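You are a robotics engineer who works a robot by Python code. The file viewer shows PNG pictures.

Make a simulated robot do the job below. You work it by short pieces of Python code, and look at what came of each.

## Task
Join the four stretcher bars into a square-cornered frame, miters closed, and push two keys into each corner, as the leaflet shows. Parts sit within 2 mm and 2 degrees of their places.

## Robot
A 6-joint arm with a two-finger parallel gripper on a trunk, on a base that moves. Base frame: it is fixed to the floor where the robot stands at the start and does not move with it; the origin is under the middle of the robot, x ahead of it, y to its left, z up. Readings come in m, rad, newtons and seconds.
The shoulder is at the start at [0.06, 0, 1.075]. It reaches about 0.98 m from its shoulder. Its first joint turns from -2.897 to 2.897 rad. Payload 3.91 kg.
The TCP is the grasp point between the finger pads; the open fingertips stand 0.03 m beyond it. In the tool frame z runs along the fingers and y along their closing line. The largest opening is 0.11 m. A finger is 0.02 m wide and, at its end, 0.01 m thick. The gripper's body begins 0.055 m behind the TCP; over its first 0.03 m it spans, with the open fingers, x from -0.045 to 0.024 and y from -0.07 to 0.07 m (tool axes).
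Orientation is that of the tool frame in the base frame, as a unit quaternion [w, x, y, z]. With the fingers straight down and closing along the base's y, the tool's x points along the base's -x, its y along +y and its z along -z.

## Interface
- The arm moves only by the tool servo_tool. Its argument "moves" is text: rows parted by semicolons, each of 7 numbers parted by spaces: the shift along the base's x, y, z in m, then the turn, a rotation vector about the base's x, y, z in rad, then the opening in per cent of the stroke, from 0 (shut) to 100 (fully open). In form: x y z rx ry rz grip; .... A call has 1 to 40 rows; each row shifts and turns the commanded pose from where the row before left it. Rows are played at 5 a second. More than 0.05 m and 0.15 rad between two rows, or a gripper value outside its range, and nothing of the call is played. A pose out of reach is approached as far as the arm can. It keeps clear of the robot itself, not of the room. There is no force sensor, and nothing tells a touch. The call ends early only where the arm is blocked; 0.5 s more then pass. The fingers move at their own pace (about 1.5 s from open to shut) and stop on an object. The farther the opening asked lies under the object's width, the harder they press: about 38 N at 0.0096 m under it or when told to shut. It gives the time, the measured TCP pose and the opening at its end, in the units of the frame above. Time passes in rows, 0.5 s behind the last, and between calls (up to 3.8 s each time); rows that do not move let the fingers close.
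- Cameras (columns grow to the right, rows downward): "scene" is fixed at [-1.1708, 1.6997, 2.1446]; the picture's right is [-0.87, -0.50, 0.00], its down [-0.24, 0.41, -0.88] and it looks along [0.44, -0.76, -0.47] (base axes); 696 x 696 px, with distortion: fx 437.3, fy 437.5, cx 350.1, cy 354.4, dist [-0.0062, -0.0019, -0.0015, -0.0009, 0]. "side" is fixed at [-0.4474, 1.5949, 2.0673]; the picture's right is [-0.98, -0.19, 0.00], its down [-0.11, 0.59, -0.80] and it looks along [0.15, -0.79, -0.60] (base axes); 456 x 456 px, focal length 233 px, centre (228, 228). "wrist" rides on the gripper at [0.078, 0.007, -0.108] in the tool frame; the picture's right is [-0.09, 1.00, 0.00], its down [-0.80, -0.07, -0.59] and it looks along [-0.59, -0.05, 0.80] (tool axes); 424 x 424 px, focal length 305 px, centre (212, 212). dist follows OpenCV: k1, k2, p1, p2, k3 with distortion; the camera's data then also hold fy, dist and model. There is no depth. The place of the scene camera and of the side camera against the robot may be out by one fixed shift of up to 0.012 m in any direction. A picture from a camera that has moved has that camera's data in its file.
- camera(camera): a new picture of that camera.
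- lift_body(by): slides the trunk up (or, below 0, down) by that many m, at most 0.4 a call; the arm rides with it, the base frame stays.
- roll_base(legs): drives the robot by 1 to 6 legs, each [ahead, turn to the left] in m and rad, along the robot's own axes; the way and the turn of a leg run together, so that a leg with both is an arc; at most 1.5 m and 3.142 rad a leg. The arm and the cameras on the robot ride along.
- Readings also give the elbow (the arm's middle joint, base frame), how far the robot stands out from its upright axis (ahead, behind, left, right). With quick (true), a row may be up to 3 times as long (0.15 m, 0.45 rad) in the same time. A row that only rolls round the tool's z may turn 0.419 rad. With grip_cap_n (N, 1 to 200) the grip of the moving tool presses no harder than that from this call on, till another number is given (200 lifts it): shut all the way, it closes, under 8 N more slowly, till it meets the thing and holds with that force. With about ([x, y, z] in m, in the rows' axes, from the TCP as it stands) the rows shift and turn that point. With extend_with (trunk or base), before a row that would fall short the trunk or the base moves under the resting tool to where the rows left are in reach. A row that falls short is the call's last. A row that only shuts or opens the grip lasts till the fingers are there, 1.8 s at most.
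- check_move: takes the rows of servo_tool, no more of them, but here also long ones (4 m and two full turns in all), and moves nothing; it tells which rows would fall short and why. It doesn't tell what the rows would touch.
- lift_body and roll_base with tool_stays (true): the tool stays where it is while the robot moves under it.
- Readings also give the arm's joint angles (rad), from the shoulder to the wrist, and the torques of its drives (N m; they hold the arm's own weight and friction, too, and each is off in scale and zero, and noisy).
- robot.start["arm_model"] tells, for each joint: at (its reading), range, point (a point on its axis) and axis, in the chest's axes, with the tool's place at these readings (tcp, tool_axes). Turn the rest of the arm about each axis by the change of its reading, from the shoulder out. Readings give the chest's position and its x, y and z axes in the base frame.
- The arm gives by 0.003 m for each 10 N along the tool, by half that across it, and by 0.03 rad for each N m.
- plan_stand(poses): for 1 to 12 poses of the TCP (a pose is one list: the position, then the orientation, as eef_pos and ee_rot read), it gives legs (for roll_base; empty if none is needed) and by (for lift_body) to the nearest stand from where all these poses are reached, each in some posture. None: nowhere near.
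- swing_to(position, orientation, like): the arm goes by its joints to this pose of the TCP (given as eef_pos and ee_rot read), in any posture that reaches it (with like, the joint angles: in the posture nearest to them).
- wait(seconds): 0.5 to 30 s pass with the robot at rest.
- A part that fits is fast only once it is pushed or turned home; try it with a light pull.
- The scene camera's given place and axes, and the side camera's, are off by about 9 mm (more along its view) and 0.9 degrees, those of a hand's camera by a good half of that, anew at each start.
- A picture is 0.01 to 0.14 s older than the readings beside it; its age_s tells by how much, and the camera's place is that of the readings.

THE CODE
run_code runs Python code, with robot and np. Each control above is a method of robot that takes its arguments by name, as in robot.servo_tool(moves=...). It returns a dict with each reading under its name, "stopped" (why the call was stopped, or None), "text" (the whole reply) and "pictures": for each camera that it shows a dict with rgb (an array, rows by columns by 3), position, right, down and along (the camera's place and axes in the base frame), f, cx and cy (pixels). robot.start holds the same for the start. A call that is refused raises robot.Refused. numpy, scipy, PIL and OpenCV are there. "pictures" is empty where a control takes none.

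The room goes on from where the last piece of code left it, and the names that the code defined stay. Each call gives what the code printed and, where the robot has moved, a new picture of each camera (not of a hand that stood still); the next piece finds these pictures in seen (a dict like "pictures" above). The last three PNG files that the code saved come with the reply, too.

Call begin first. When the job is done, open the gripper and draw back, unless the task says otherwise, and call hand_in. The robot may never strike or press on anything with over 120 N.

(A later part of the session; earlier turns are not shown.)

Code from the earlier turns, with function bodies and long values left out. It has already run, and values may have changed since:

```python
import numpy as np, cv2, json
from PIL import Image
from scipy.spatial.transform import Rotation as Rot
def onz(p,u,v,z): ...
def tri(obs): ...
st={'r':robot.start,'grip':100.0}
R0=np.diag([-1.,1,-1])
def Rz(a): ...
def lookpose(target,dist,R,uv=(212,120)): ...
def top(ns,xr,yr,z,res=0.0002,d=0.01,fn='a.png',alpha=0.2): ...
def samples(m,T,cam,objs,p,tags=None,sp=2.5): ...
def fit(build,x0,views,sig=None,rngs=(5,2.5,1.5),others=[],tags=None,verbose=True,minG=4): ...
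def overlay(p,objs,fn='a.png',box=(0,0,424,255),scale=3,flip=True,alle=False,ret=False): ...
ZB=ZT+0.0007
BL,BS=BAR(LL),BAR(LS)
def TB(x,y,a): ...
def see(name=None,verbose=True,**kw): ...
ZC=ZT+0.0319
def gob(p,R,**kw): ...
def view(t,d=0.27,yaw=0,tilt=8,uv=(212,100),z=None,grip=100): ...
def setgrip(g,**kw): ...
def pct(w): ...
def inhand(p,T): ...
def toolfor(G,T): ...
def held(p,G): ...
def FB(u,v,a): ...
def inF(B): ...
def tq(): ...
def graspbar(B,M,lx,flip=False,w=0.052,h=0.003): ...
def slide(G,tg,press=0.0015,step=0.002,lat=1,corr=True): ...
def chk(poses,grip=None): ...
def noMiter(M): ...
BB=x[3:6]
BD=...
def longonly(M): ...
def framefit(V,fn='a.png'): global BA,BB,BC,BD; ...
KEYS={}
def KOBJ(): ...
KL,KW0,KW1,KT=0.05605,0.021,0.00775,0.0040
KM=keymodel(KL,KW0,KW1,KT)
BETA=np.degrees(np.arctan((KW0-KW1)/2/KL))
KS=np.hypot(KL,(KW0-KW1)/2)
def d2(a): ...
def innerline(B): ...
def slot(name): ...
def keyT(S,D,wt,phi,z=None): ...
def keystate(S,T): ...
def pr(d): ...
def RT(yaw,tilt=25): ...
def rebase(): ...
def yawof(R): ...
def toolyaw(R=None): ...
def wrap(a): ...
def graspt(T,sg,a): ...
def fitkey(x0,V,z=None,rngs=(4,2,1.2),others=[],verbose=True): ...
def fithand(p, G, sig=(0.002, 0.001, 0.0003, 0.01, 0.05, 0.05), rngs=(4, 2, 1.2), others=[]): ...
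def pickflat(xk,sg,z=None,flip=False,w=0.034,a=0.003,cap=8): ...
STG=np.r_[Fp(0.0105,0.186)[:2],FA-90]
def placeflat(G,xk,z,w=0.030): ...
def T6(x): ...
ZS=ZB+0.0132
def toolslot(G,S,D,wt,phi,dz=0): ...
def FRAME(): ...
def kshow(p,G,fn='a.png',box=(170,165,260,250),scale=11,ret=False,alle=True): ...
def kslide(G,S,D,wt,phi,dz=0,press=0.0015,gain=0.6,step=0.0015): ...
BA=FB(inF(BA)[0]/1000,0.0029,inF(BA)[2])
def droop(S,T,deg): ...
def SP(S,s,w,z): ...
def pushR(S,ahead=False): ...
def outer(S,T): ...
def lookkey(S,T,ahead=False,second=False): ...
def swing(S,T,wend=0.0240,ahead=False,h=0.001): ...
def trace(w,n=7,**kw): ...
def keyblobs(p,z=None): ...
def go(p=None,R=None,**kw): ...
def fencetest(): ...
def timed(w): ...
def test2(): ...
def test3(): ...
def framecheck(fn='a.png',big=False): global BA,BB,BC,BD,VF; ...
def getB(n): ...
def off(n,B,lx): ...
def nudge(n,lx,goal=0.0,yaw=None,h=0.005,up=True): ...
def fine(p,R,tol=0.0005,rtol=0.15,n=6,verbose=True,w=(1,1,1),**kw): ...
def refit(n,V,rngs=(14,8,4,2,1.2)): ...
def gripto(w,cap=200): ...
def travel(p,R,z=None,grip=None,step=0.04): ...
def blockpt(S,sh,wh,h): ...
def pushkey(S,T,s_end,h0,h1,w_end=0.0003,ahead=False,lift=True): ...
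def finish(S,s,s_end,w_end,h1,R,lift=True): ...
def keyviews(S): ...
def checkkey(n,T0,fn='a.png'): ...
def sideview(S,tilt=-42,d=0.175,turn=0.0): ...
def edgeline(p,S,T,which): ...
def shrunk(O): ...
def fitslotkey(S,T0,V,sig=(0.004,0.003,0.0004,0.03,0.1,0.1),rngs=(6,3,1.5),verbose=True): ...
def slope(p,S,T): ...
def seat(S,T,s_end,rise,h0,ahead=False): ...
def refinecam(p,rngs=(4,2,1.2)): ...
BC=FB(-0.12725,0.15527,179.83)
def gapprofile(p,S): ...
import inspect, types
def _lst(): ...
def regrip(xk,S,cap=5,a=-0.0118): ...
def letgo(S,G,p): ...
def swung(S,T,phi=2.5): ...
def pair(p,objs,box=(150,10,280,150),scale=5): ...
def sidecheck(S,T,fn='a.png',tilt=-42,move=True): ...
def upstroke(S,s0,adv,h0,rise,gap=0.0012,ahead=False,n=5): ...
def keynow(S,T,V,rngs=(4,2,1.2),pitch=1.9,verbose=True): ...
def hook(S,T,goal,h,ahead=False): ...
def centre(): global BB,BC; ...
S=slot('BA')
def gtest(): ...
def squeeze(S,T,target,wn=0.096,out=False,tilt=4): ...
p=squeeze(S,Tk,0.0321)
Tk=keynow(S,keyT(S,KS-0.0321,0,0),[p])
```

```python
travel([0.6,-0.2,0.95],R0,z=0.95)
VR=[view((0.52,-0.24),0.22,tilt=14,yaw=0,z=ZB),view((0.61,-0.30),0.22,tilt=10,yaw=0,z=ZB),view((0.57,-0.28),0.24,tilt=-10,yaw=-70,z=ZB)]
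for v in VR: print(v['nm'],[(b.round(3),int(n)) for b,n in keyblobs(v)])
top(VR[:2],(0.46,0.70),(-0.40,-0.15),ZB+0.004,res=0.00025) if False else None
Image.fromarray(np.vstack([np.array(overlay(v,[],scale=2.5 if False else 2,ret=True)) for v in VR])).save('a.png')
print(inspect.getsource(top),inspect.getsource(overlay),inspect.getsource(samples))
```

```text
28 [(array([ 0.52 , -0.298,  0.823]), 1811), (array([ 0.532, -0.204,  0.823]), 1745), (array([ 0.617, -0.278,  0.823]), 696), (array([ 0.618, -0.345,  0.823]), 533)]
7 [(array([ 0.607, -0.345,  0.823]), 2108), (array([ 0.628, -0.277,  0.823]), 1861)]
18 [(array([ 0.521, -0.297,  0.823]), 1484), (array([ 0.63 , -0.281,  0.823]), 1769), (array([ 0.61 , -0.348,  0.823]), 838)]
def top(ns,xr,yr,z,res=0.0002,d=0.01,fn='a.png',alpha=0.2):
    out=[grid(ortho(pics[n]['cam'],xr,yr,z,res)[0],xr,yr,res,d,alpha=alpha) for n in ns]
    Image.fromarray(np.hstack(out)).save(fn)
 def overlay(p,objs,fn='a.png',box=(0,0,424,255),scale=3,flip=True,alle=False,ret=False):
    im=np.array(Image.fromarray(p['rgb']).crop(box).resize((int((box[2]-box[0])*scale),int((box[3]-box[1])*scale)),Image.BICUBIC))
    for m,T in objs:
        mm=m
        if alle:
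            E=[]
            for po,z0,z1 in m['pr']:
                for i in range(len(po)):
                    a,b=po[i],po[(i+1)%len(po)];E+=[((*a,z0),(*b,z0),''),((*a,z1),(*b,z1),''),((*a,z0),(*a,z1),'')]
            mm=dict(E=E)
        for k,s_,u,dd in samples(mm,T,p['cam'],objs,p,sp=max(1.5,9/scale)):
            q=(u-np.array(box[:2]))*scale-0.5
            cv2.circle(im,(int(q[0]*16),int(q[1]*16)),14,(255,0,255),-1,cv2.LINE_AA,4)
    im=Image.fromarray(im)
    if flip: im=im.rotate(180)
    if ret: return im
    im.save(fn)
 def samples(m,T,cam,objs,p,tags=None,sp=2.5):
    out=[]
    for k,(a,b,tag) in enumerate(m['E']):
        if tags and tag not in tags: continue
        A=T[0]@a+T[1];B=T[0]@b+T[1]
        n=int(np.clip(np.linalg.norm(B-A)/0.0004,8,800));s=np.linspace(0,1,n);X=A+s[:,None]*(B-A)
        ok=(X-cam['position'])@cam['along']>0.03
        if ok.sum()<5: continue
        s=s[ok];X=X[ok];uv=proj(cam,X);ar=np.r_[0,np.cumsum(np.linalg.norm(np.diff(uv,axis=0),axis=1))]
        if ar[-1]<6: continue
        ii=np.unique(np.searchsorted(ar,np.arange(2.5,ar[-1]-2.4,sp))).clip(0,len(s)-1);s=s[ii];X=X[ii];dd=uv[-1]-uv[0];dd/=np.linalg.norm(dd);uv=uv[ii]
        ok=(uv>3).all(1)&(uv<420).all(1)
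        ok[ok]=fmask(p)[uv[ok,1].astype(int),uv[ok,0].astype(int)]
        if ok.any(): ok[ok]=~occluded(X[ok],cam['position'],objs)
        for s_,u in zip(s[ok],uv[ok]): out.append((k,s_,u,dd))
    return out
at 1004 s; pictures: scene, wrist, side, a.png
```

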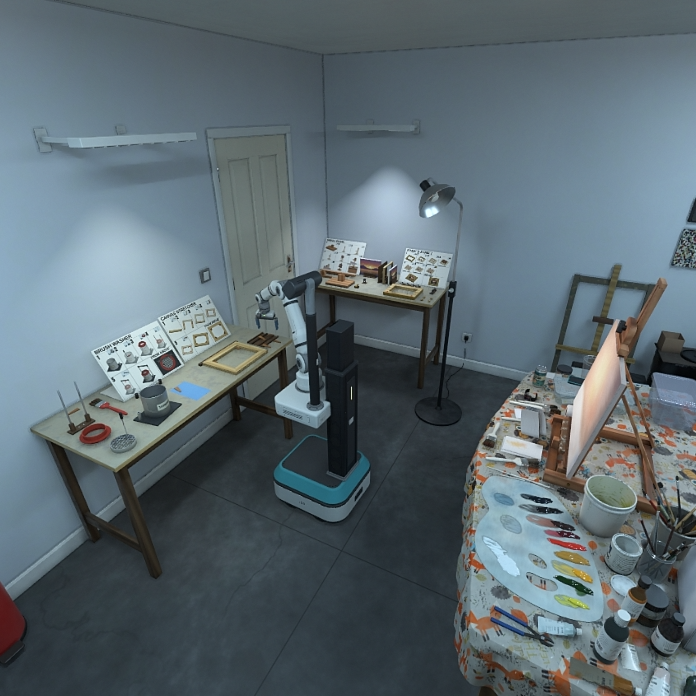

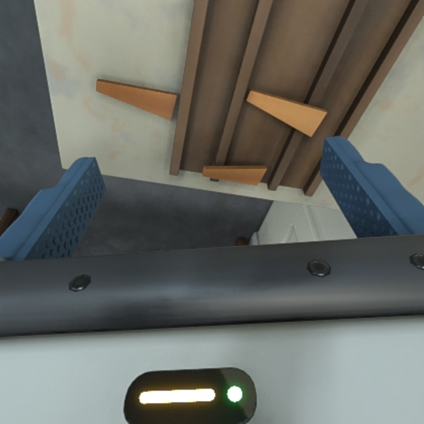

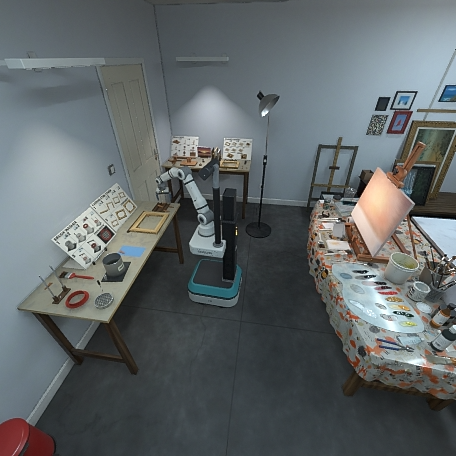

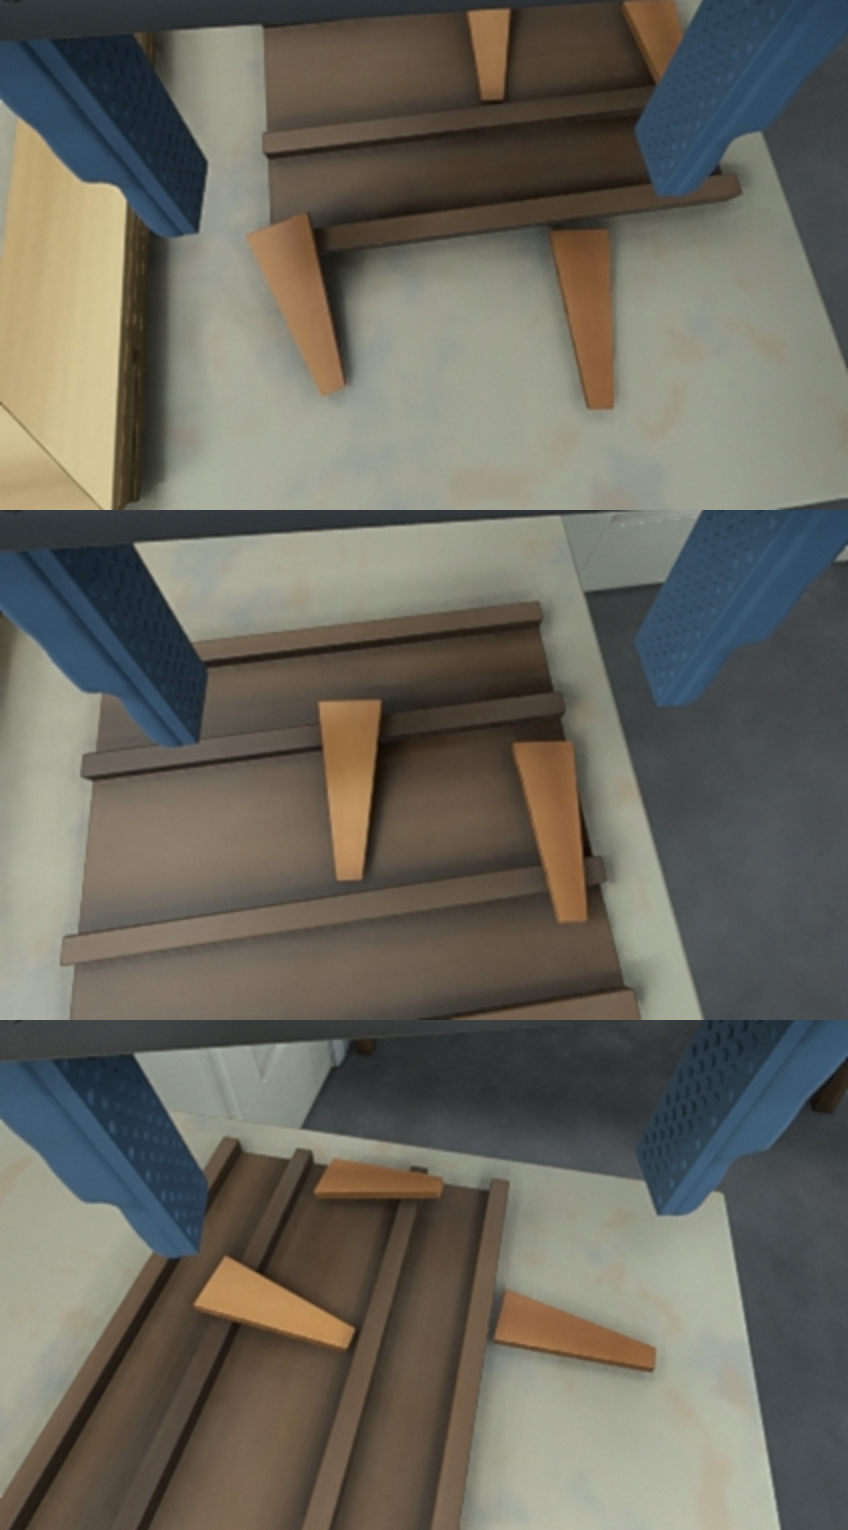

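```python
def unflip(u,v,row): return (424-u/2,255-(v-510*row)/2)
def guess(row,head,tip,zh,zt):
    c=VR[row]['cam'];H=onz(c,*unflip(*head,row),ZB+zh);Tt=onz(c,*unflip(*tip,row),ZB+zt);d=Tt-H
    return np.array([H[0],H[1],np.degrees(np.arctan2(d[1],d[0])),H[2]-KT,np.degrees(np.arctan2(d[2],np.hypot(*d[:2]))),0.])
def fitkey6(x0,V,rngs=(6,3,1.5),sig=(0.01,0.01,10,0.003,5,2),verbose=True,others=[]):
    x=fit(lambda x:[(KM,T6(x))],x0,V,sig=sig,rngs=rngs,verbose=False,others=others)
    if verbose: print('key',x[:2].round(4),'yaw %.1f zhead %.2f ztip %.2f pitch %.1f roll %.1f'%(x[2],(x[3]-ZB)*1000,(x[3]-ZB+KL*np.sin(np.radians(x[4])))*1000,x[4],x[5]),'n',len(fit.e),'med %.2f'%np.median(np.abs(fit.e)),'sd',(fit.sd*[1000,1000,1,1000,1,1]).round(2))
    return x
LK=dict(a=guess(0,(277,224),(335,390),0.017,0.004),b=guess(0,(580,230),(601,408),0.004,0.004),c=guess(1,(350,701),(349,880),0.019,0.008),d=guess(1,(543,742),(572,921),0.008,0.019))
for k in LK: LK[k]=fitkey6(LK[k],VR)
# rails: corners of the top faces, triangulated
def tp(*obs): return tri([(VR[r]['cam'],*unflip(u,v,r)) for r,u,v in obs])
for nm,ob in dict(r1near=[(0,741,192),(2,491,1181)],r1far=[(0,736,175),(2,491,1181)],r2=[(1,606,878),(2,428,1169)],r3=[(1,565,708),(2,312,1152)],r4=[(1,543,620),(2,241,1141)]).items():
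    X=tp(*ob);print(nm,X)
Image.fromarray(np.vstack([np.array(overlay(v,[(KM,T6(x)) for x in LK.values()],scale=2,ret=True)) for v in VR])).save('a.png')
```

```text
key [ 0.5545 -0.1974] yaw -163.4 zhead 12.36 ztip -1.65 pitch -14.5 roll 0.4 n 84 med 0.08 sd [0.21 0.36 0.29 1.66 1.73 1.83]
key [ 0.5452 -0.3005] yaw 177.0 zhead -0.93 ztip -1.49 pitch -0.6 roll 0.5 n 157 med 0.07 sd [0.08 0.24 0.36 0.53 0.88 0.73]
key [ 0.6506 -0.2792] yaw 176.6 zhead 14.33 ztip 2.09 pitch -12.6 roll 0.4 n 186 med 0.11 sd [0.1  0.1  0.14 0.25 0.46 0.87]
key [ 0.6321 -0.3443] yaw 177.5 zhead 2.64 ztip 14.81 pitch 12.5 roll 0.6 n 155 med 0.17 sd [0.11 0.15 0.25 0.26 0.44 0.72]
r1near (array([ 0.5584, -0.3688,  0.8113]), [0.002814854757985963, 0.002814854757985859])
r1far (array([ 0.5598, -0.3603,  0.8236]), [4.422251554431874e-05, 4.4222515544361465e-05])
r2 (array([ 0.5882, -0.3566,  0.8278]), [0.00048763006628965147, 0.00048763006628947317])
r3 (array([ 0.6433, -0.3545,  0.8265]), [0.0007445037175199111, 0.0007445037175200196])
r4 (array([ 0.6778, -0.3523,  0.8274]), [0.0004108320732550139, 0.0004108320732548341])
at 1004 s; pictures: a.png
```

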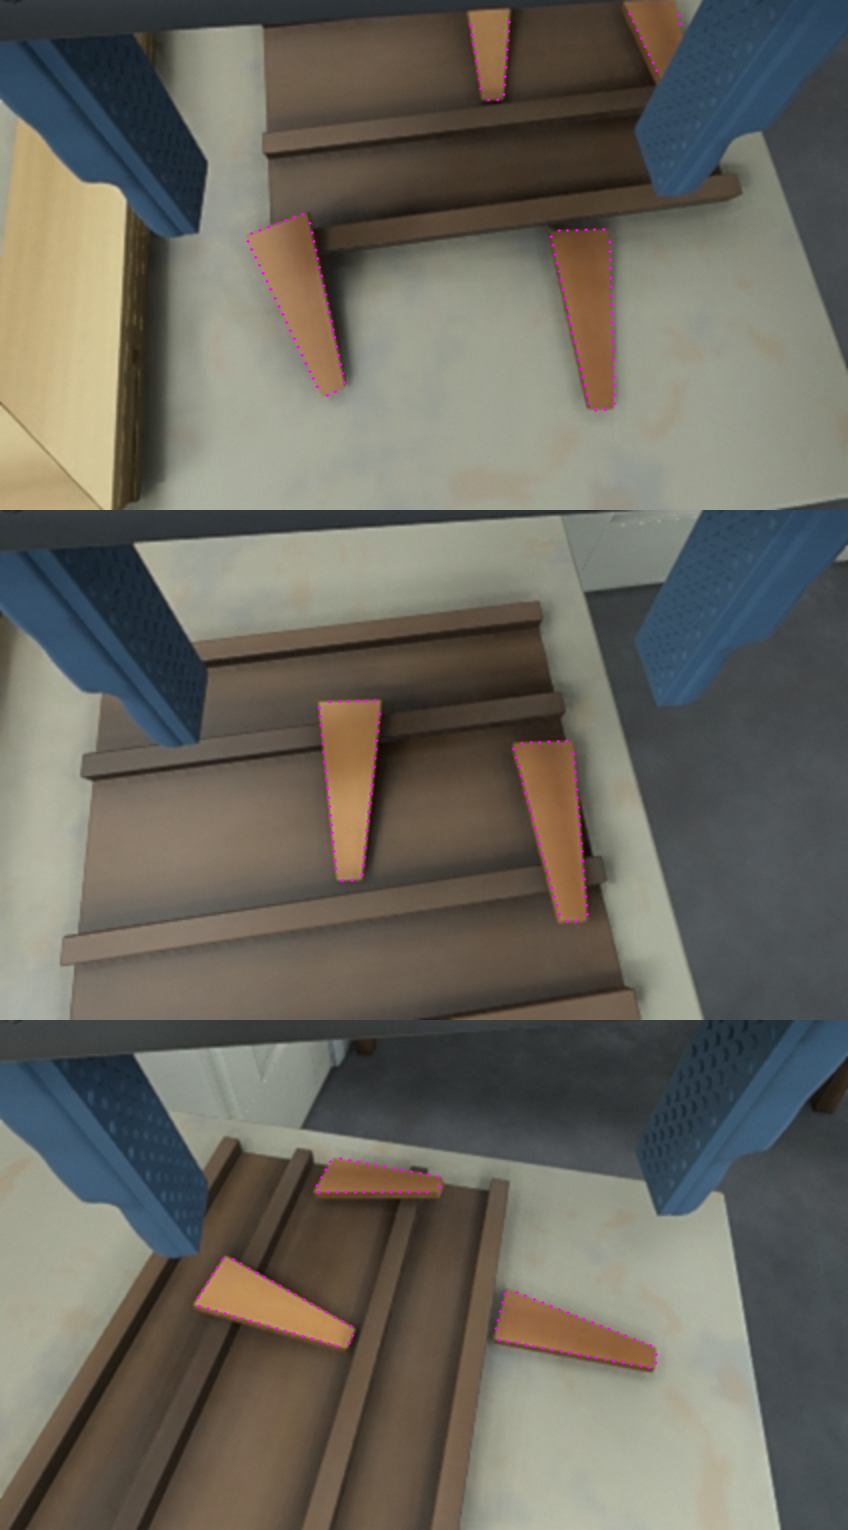

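```python
def tool6(x,sg,a,flip,up=0.0004):
    T=T6(x);b=np.radians(BETA)
    c=np.array([0,sg*KW0/2,0])+a*np.array([np.cos(b),-sg*np.sin(b),0])+0.0102*np.array([-np.sin(b),-sg*np.cos(b),0])
    R=T[0]@Rz(-sg*BETA+(180 if flip else 0))@R0
    return T[0]@(c+[0,0,0.0312+up])+T[1],R,T[0][:,2]
def pick6(x,sg,a=0.003,flip=True,w=0.034,cap=8):
    tight=(0.01,0.01,10,0.0002,0.3,0.3)
    t,R,n=tool6(x,sg,a,flip)
    travel(t+0.05*n,R,grip=pct(w),z=ZC+0.06)
    p=fine(t+0.02*n,R,tol=0.001,rtol=0.4,n=2,verbose=False)
    x=fitkey6(x,[p],rngs=(4,2,1.2),sig=tight);t,R,n=tool6(x,sg,a,flip);print('nm',p['nm'])
    fine(t+0.003*n,R,tol=0.0008,rtol=0.4,n=2,verbose=False,step=0.01)
    p=fine(t,R,tol=0.00045,rtol=0.5,n=6,w=(0.4,0.4,1))
    setgrip(0,grip_cap_n=cap);o=setgrip(0);st['tight']=False
    p=see(verbose=False);x=fitkey6(x,[p],rngs=(4,2,1.2),sig=(0.01,0.01,10,0.0002,1,0.5));print('open',o,'tips above plane %.2f'%((p['t']-t)@n*1000+0.4))
    G=inhand(p,T6(x))
    go(st['cp']+0.01*n,step=0.005,quiet=True);go(st['cp']+[0,0,0.035],step=0.012,quiet=True,hold=1)
    p=see(verbose=False);G=fithand(p,G)
    return p,G
xa=LK['a'].copy();xa[3]=ZB+0.0136;xa[4]=-14.05;xa[5]=0
xa=fitkey6(xa,VR[:1],sig=(0.01,0.01,10,0.0001,0.1,0.1))
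p,G=pick6(xa,1)
overlay(p,[(KM,held(p,G))],box=(130,20,300,200),scale=4)
```

```text
key [ 0.5546 -0.1975] yaw -163.3 zhead 13.59 ztip -0.03 pitch -14.1 roll 0.0 n 86 med 0.11 sd [0.11 0.11 0.19 0.1  0.1  0.1 ]
key [ 0.5547 -0.1976] yaw -163.6 zhead 13.73 ztip 0.13 pitch -14.0 roll 0.1 n 110 med 0.13 sd [0.12 0.07 0.12 0.17 0.29 0.3 ]
nm 31
fine 6 err mm [-0.14 -0.04  1.41] deg [-0.07  0.06  0.1 ] n 16 open 0.0337
key [ 0.5528 -0.2008] yaw -171.3 zhead 13.63 ztip -0.02 pitch -14.1 roll 0.1 n 109 med 0.08 sd [0.14 0.08 0.11 0.16 0.69 0.49]
open 0.0202 tips above plane 1.58
  in hand: shift mm [0.18 0.03 0.01] roll,pitch,yaw [0.08 2.02 0.12] n 110 med 0.09 sd [0.11 0.08 0.23] [0.57 1.1  0.12]
at 1018 s; pictures: scene, wrist, side, a.png
```

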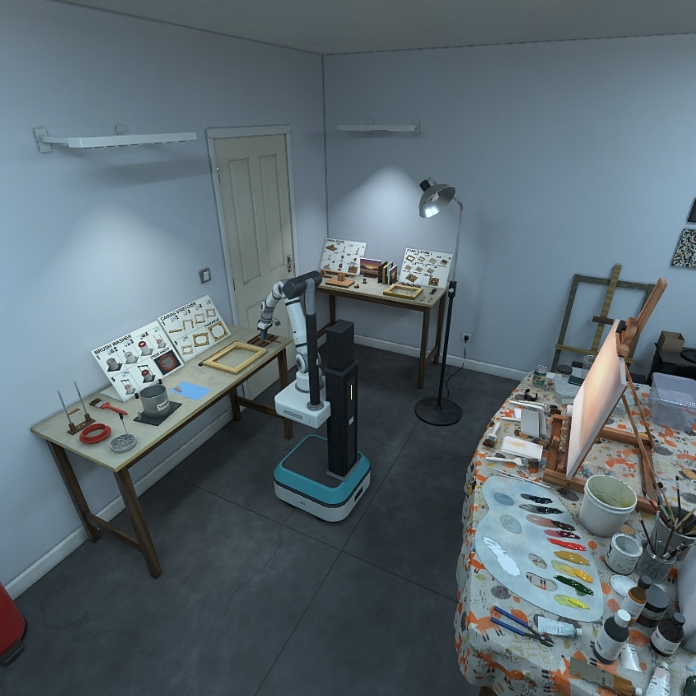

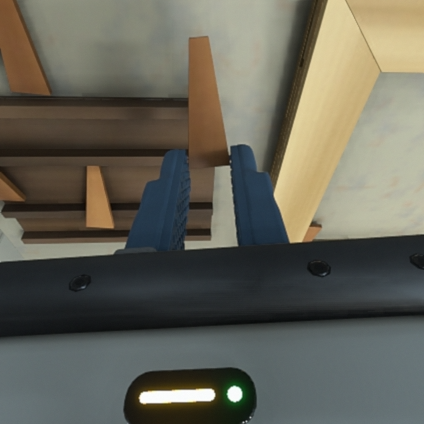

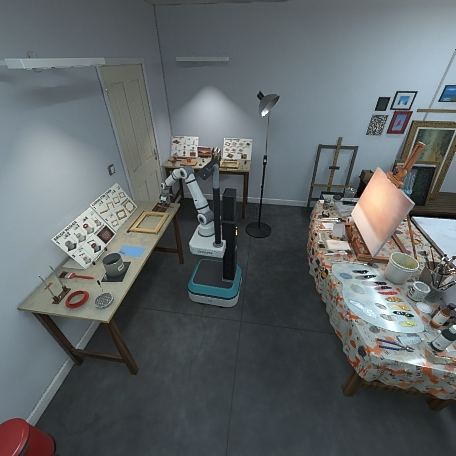

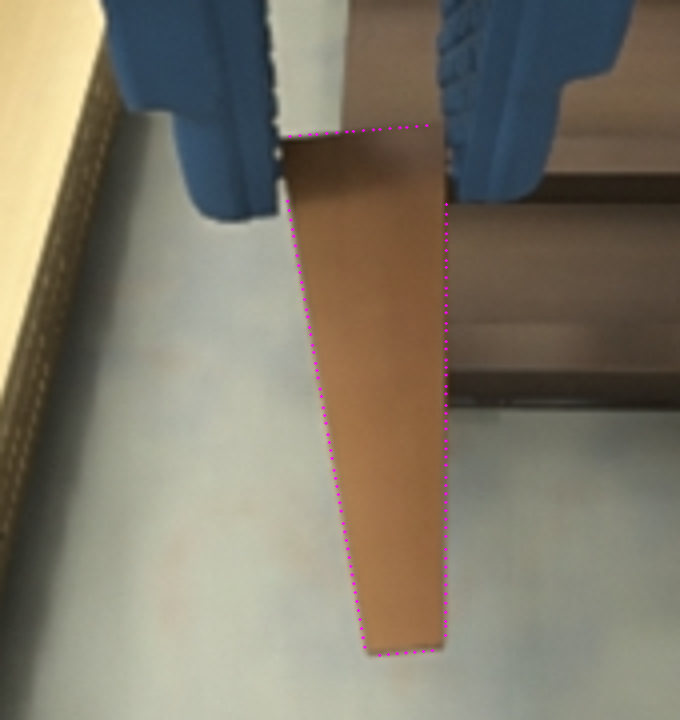

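```python
def rebias(p=None):
    p=see(verbose=False) if p is None else p
    st['bias']=p['t']-st['cp'];st['rb']=Rot.from_matrix(p['Rt']@st['cR'].T).as_rotvec()
print(st['bias']*1000);rebias(p);print(st['bias']*1000,np.degrees(st['rb']))
def stage(G,S):
    placeflat(G,STG,ZS);rebias()
    p=st['p'];xs=fitkey(STG,[p],ZS,others=[(BL,TB(*BA))]);print('staged',inF(xs))
    assert np.abs(inF(xs)-inF(STG))[:2].max()<3 and np.median(np.abs(fit.e))<0.35
    G=regrip(xs,S)
    go(st['cp']+[0,0,0.035],step=0.01,quiet=True,hold=1)
    p=see(verbose=False);G=fithand(p,G);rebias(p)
    return p,G
S=slot('CD')
p,G=stage(G,S)
kshow(p,G,box=(160,140,270,250),scale=5)
t,R=toolslot(G,S,-0.012,0.002,15);print(t,toolyaw(R),pr(keystate(S,(R@G[0],t+R@G[1]))))
t2,R2=toolslot(G,S,0.009,0.001,15)
chk([(t+[0,0,0.05],R),(t,R),(t2,R2)])
```

```text
[-3.3537 -2.7215  5.8144]
[-3.6868 -4.8283  1.0273] [-0.2589  0.0897  0.1793]
fine 1 err mm [0.25 0.33 0.47] deg [-0.05 -0.21  0.22] n 29 open 0.0202
fit [  0.72504   0.19456 -86.70444] n 108 med|e| 0.13 sd [0.00007 0.00007 0.10716]
staged [ 10.5  186.3  -89.47]
fit [  0.72506   0.19458 -86.68883] n 61 med|e| 0.11 sd [0.0001  0.00014 0.22298]
fine 3 err mm [-0.15 -0.47 -0.06] deg [-0.2   0.29 -0.04] n 62 open 0.0324
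fit [  0.725     0.19444 -86.4753 ] n 49 med|e| 0.19 sd [0.00013 0.0002  0.31199]
open 0.0205 height error -0.20 n 65 [0.04 0.06 0.07] moved [-0.06 -0.15  0.21]
  in hand: shift mm [ 0.4  -0.03 -0.04] roll,pitch,yaw [ 0.05 -0.96  0.13] n 48 med 0.04 sd [0.43 0.11 0.27] [0.56 0.25 0.23]
[0.5789 0.0883 0.8513] 167.22818861640934 D -12.00 wt 2.00 sh 66.52 wh 16.61 phi 15.00 ztip 0.01 zhead -0.07 pitch 0.08 roll 0.29
would fall short: row 1, 2, 3 (row 1: joint 6 at its end (1 is at the shoulder); short by 0.056 m and 0.593 rad; another posture of the arm reaches the last pose; with extend_with the robot looks for a place from which the rows are in reach)
at 1040 s; pictures: scene, wrist, side, a.png
```

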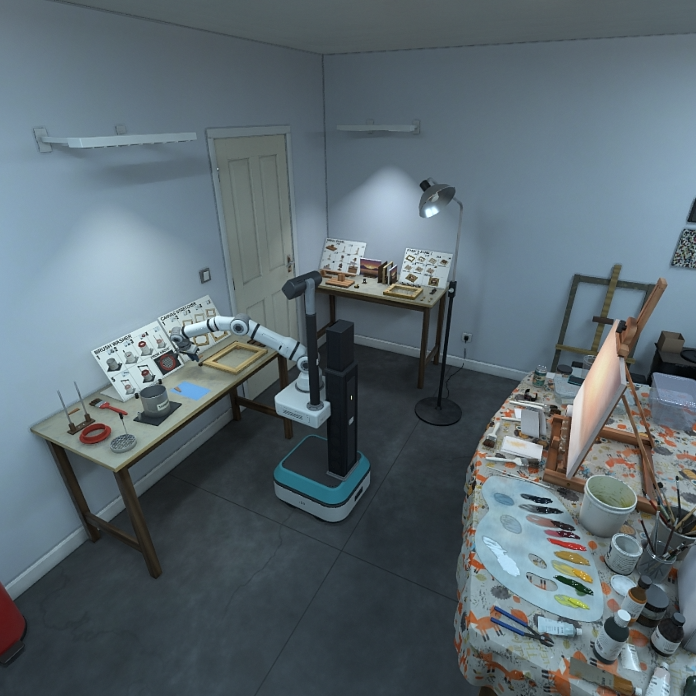

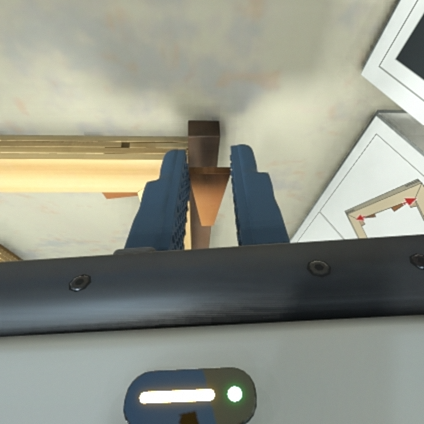

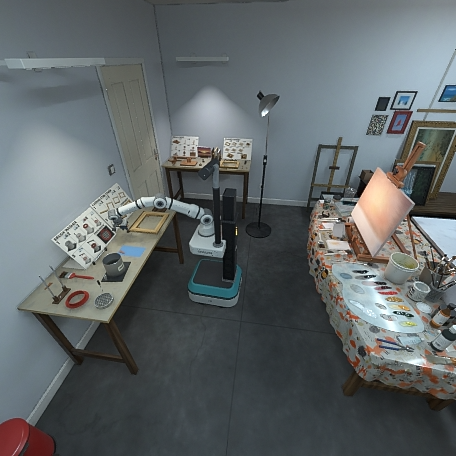

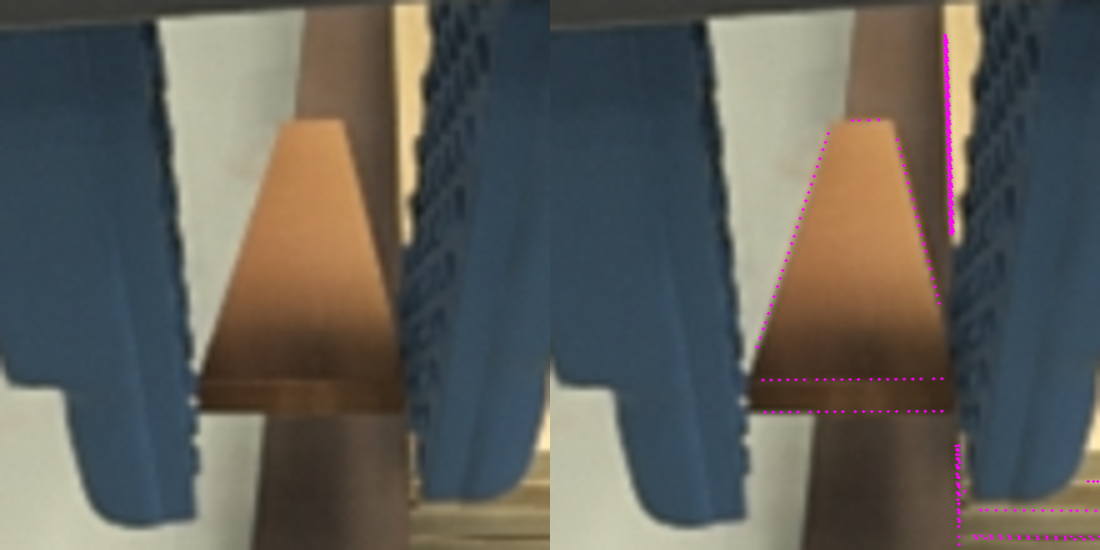

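```python
chk([(np.array([0.65,0.14,0.92]),Rz(-10)@R0),(np.array([0.62,0.12,0.92]),Rz(80)@R0),(t+[0,0,0.06],R),(t,R),(t2,R2)])
def approach(G,S):
    t,R=toolslot(G,S,-0.012,0.002,15)
    travel(t+[0,0,0.055],R,z=ZC+0.06,step=0.03);rebias()
    p=fine(t+[0,0,0.025],R,tol=0.001,rtol=0.3,n=3)
    G=fithand(p,G)
    t,R=toolslot(G,S,-0.012,0.002,15)
    p=fine(t+[0,0,0.002],R,tol=0.0007,rtol=0.3,n=4,step=0.006)
    G=fithand(p,G);print(pr(keystate(S,held(p,G))))
    return p,G
```

```text
every row is in reach
at 1040 s; pictures: scene, wrist, side
```

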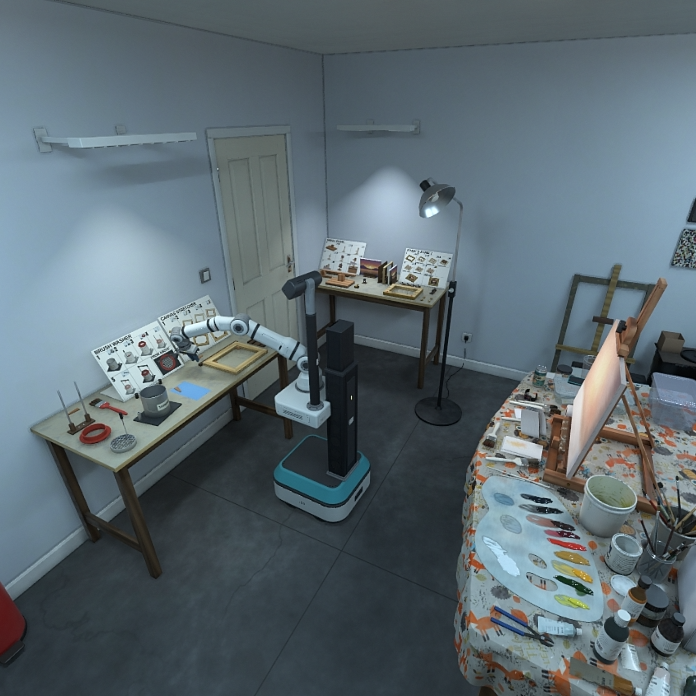

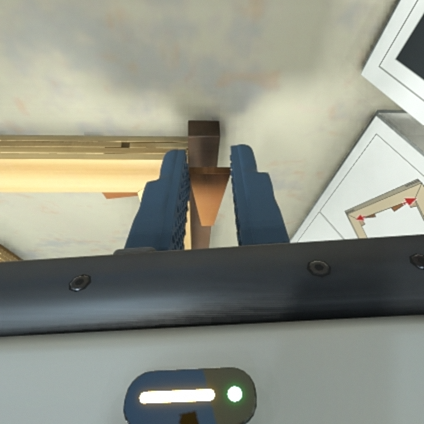

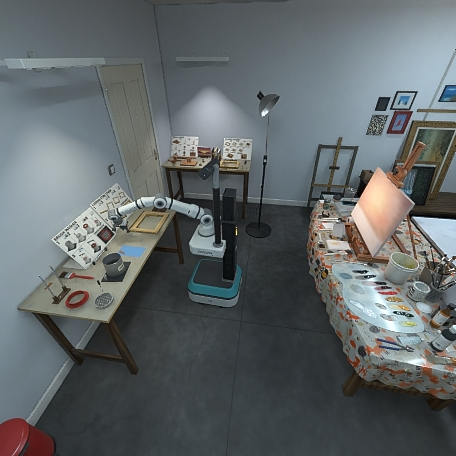

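```python
p,G=approach(G,S)
for D in (-0.010,-0.006,-0.0035):
    p,ks=kslide(G,S,D,0.0013,14.8,dz=-0.0003,press=0.0016)
G=fithand(p,G);print(pr(keystate(S,held(p,G))),tq())
kshow(p,G,box=(180,200,250,250),scale=9)
```

```text
fine 1 err mm [ 0.63  0.32 -0.23] deg [-0.12  0.17 -0.03] n 35 open 0.0205
  in hand: shift mm [-0.54  0.07  0.03] roll,pitch,yaw [-0.2  -0.   -0.05] n 55 med 0.07 sd [0.4  0.1  0.27] [0.5  0.24 0.23]
fine 1 err mm [0.42 0.7  0.15] deg [-0.05  0.1  -0.12] n 18 open 0.0205
  in hand: shift mm [-0.11  0.07  0.09] roll,pitch,yaw [-0.19 -0.36 -0.15] n 55 med 0.09 sd [0.4  0.11 0.28] [0.49 0.25 0.24]
D -12.60 wt 1.21 sh 67.04 wh 16.06 phi 15.26 ztip 2.66 zhead 2.17 pitch 0.49 roll -0.02
aim D -10.0: D -10.89 wt 0.63 sh 65.49 wh 14.93 phi 14.68 ztip 0.36 zhead 0.18 pitch 0.18 roll -0.28 | tips 0.21 n 17 rot [0.23 0.36 0.12]
aim D -6.0: D -6.77 wt 0.00 sh 61.35 wh 14.37 phi 14.75 ztip -0.50 zhead -0.08 pitch -0.43 roll -0.23 | tips 0.03 n 18 rot [-0.01 -0.2   0.05]
aim D -3.5: D -3.99 wt 0.93 sh 58.57 wh 15.31 phi 14.75 ztip -0.36 zhead 0.05 pitch -0.42 roll -0.14 | tips 0.17 n 16 rot [-0.1  -0.17  0.05]
  in hand: shift mm [-0.15 -0.01  0.07] roll,pitch,yaw [-0.16  0.14  0.02] n 56 med 0.09 sd [0.4  0.11 0.28] [0.48 0.24 0.23]
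D -4.13 wt 0.99 sh 58.71 wh 15.35 phi 14.74 ztip -0.41 zhead 0.14 pitch -0.56 roll -0.30 [ -0.26 -23.89  -5.95   0.06   0.23   0.05]
at 1054 s; pictures: scene, wrist, side, a.png
```

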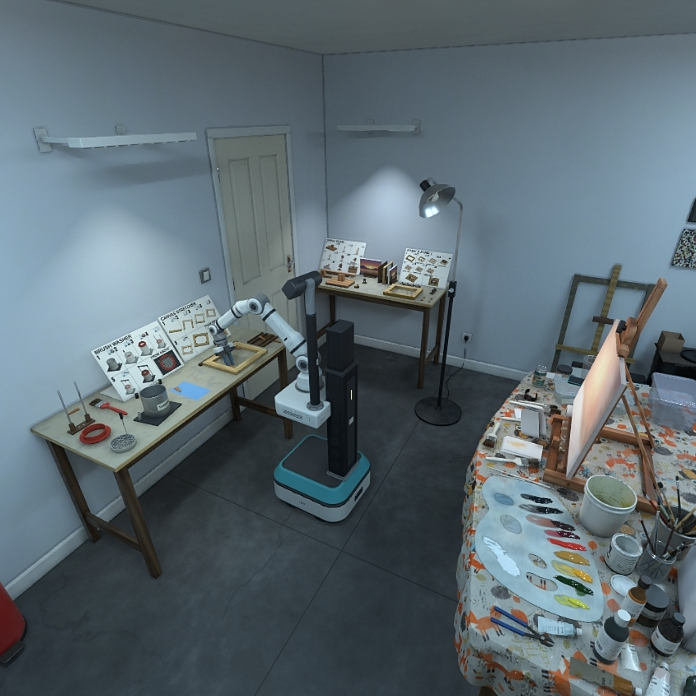

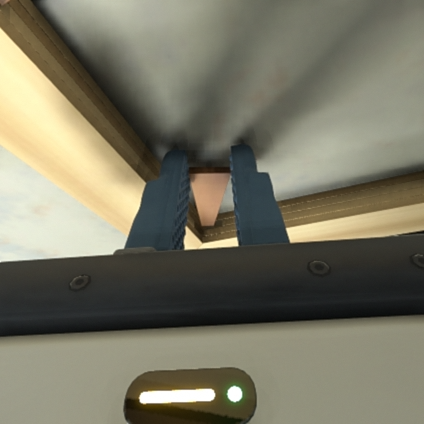

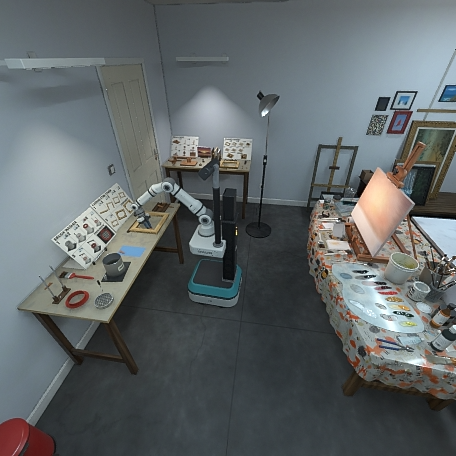

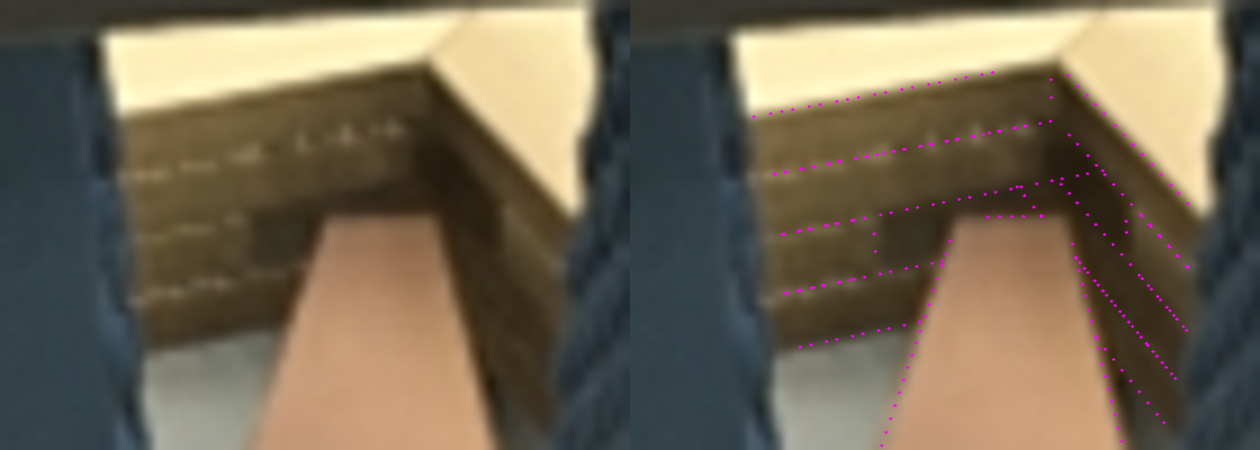

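```python
for D in (-0.0033,-0.0015,0.001):
    p,ks=kslide(G,S,D,0.0012,14.8,dz=0.0001,press=0.0016)
kshow(p,G,box=(180,200,250,250),scale=9)
```

```text
aim D -3.3: D -3.49 wt 1.27 sh 58.08 wh 15.58 phi 14.68 ztip 0.34 zhead 0.19 pitch 0.16 roll -0.31 | tips 0.11 n 16 rot [0.05 0.1  0.12]
aim D -1.5: D -2.81 wt 1.56 sh 57.40 wh 15.89 phi 14.70 ztip 0.42 zhead 0.26 pitch 0.16 roll -0.32 | tips 0.19 n 17 rot [0.06 0.1  0.1 ]
aim D 1.0: D 0.54 wt 1.77 sh 54.05 wh 16.08 phi 14.69 ztip 0.58 zhead 0.51 pitch 0.08 roll -0.35 | tips 0.44 n 17 rot [0.07 0.01 0.11]
at 1056 s; pictures: scene, wrist, side, a.png
```

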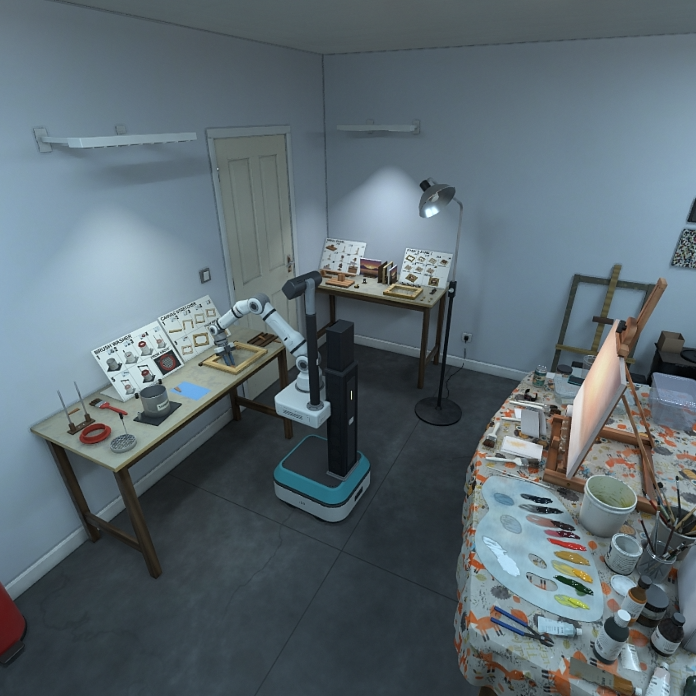

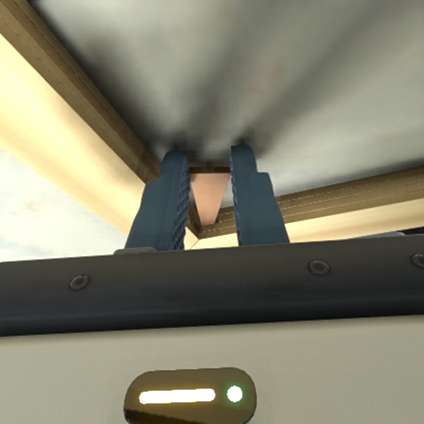

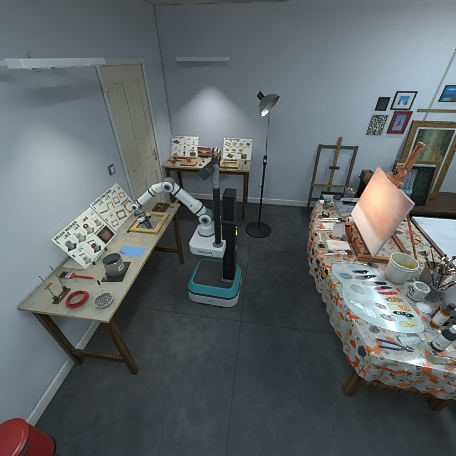

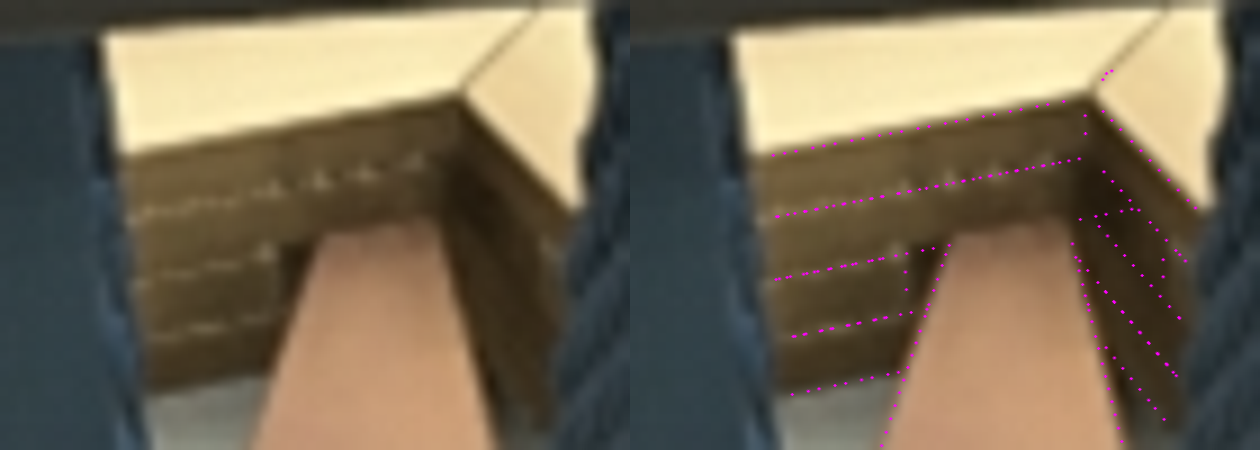

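```python
def deeper(G,S,goal=6.5,dz=-0.0003,wt=0.0008,D=0.004):
    for i in range(6):
        p,ks=kslide(G,S,D,wt,14.8,dz=dz,press=0.0015)
        if ks['D']>goal: break
        D+=min(0.003,max(0.0006,(goal+0.4-ks['D'])/1000*0.8))
        if D>0.0105: break
    return p
def letgo(S,G,p,dw=0.0052):
    Tk=held(p,G);o=st['r']['opening'];t0=st['r']['clock']
    print('open',setgrip(pct(o+dw),grip_cap_n=200),'%.1f s'%(st['r']['clock']-t0))
    go(st['cp']+[0,0,0.003],step=0.0015,quiet=True);go(st['cp']+[0,0,0.028],step=0.01,quiet=True,hold=1)
    p=see(verbose=False);rebias(p);T=fitslotkey(S,droop(S,Tk,6),[p],sig=(0.004,0.003,0.0004,0.02,0.03,0.1))
    return p,T
p=deeper(G,S)
p,Tk=letgo(S,G,p)
pair(p,[(KM,Tk)],box=(150,90,270,220),scale=5)
```

```text
aim D 4.0: D 5.12 wt 0.47 sh 49.39 wh 15.09 phi 15.02 ztip -0.28 zhead 0.15 pitch -0.44 roll -0.34 | tips 0.16 n 13 rot [-0.03 -0.1  -0.22]
aim D 5.4: D 6.13 wt 0.27 sh 48.38 wh 14.89 phi 15.01 ztip -0.47 zhead -0.04 pitch -0.43 roll -0.25 | tips -0.03 n 13 rot [-0.12 -0.07 -0.21]
aim D 6.0: D 6.59 wt 0.47 sh 47.93 wh 15.09 phi 15.01 ztip -0.35 zhead 0.05 pitch -0.41 roll -0.26 | tips 0.06 n 13 rot [-0.1  -0.05 -0.21]
open 0.0252 0.6 s
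CD D 8.52 wt 0.68 sh 46.16 wh 12.73 phi 12.43 ztip 0.03 zhead -7.08 pitch 7.29 roll 0.34 | n 61 med 0.13 sd [0.85 0.16 0.35] [0.97 1.16 0.25]
at 1061 s; pictures: scene, wrist, side, a.png
```

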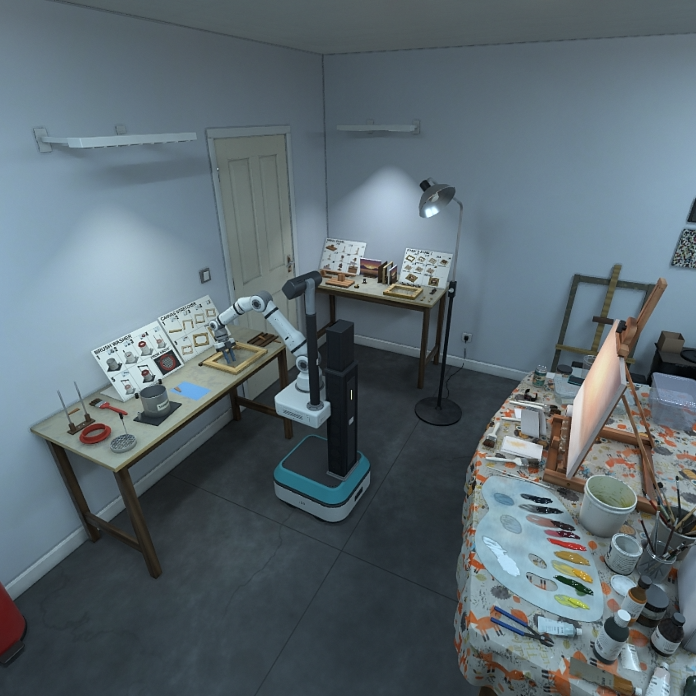

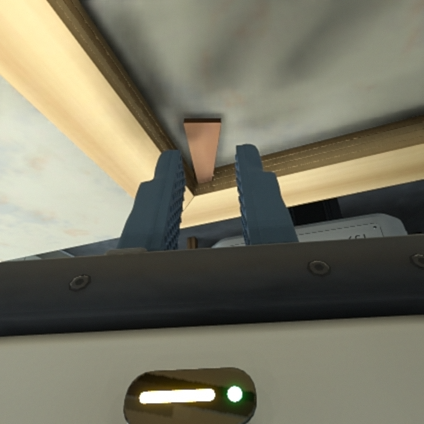

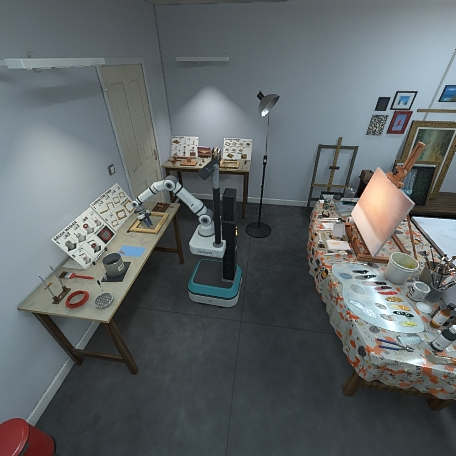

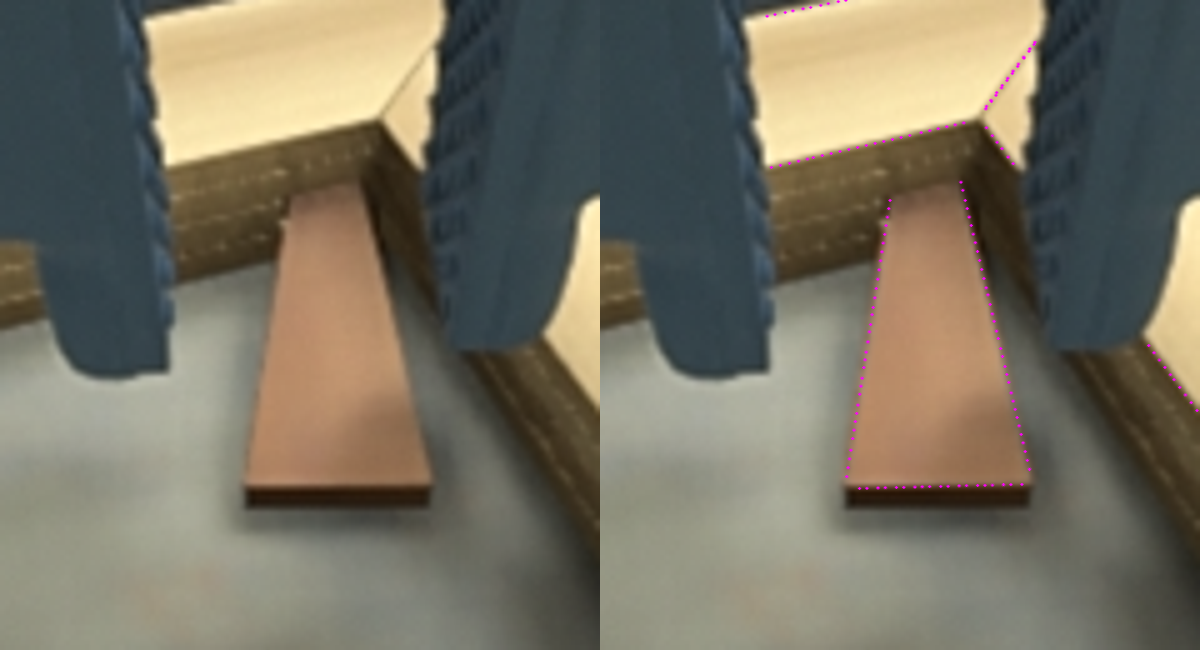

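```python
LOOSE=dict(sig=(0.004,0.003,0.0002,0.005,0.005,0.1))
def lookkey(S,T,ahead=False,grip=0):
    c=T[0]@[0.02,0,0]+T[1];R=pushR(S,ahead);t=lookpose(c,0.175,R,(212,75))
    travel(t,R,z=ZC+0.04,grip=grip if abs(st['r']['opening']-grip*0.0011)>0.001 else None);go(hold=1,quiet=True);p=see(verbose=False);rebias(p);return p
def swingpush(S,Tk,ahead=False):
    go(st['cp']+[0,0,0.02],quiet=True);st['tight']=False
    p=lookkey(S,Tk,ahead);Tk=fitslotkey(S,droop(S,Tk,6),[p],**LOOSE)
    swing(S,Tk,h=0.001 if S['sg']<0 else 0.0015,ahead=ahead)
    p=lookkey(S,Tk,ahead);Tk=fitslotkey(S,droop(S,swung(S,Tk,3.5),6),[p],rngs=(10,6,3,1.5),**LOOSE)
    ks=keystate(S,Tk);assert ks['wh']<7 and ks['D']>4.5 and np.median(np.abs(fit.e))<0.35,ks
    pushkey(S,Tk,0.036,*((0.0008,0.0035) if S['sg']<0 else (0.0025,0.0065)),ahead=ahead)
    p=lookkey(S,Tk,ahead)
    Tk=fitslotkey(S,droop(S,keyT(S,KS-0.036,0.0,0.5),2.5),[p],rngs=(8,4,2,1.2),**LOOSE)
    return p,Tk
p,Tk=swingpush(S,Tk,ahead=True)
pair(p,[(KM,Tk)])
```

```text
CD D 6.95 wt 1.27 sh 47.88 wh 13.22 phi 12.30 ztip -0.33 zhead -6.36 pitch 6.17 roll 0.34 | n 91 med 0.13 sd [0.13 0.08 0.19] [0.28 0.27 0.16]
fine 1 err mm [-0.11 -0.64 -0.28] deg [ 0.15  0.15 -0.31] n 21 open 0.0
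swing end err w 0.45 z -0.59
CD D 8.05 wt 1.51 sh 48.04 wh 3.34 phi 1.87 ztip 0.30 zhead -5.75 pitch 6.20 roll -0.17 | n 93 med 0.12 sd [0.13 0.08 0.19] [0.28 0.27 0.15]
  s 48.0 err s -0.88 w -0.36 z 0.92 n 23 [-0.22 -7.14  0.01]
  s 44.0 err s 1.13 w 0.27 z 0.12 n 23 [-0.07 -7.16  0.07]
  s 40.0 err s 0.18 w -0.41 z 0.25 n 22 [-0.16 -7.06  0.04]
  s 38.0 err s 1.04 w 0.75 z -0.77 n 20 [ 0.05 -6.93  0.  ]
  end: head at s 36.36, err w -0.27 z 0.50 aim 36.3 [ 0.02 -7.5   0.08]
CD D 20.40 wt -1.55 sh 35.98 wh -1.02 phi 0.54 ztip 0.45 zhead -1.99 pitch 2.50 roll -0.01 | n 45 med 0.04 sd [0.11 0.13 0.2 ] [0.29 0.29 0.27]
at 1092 s; pictures: scene, wrist, side, a.png
```

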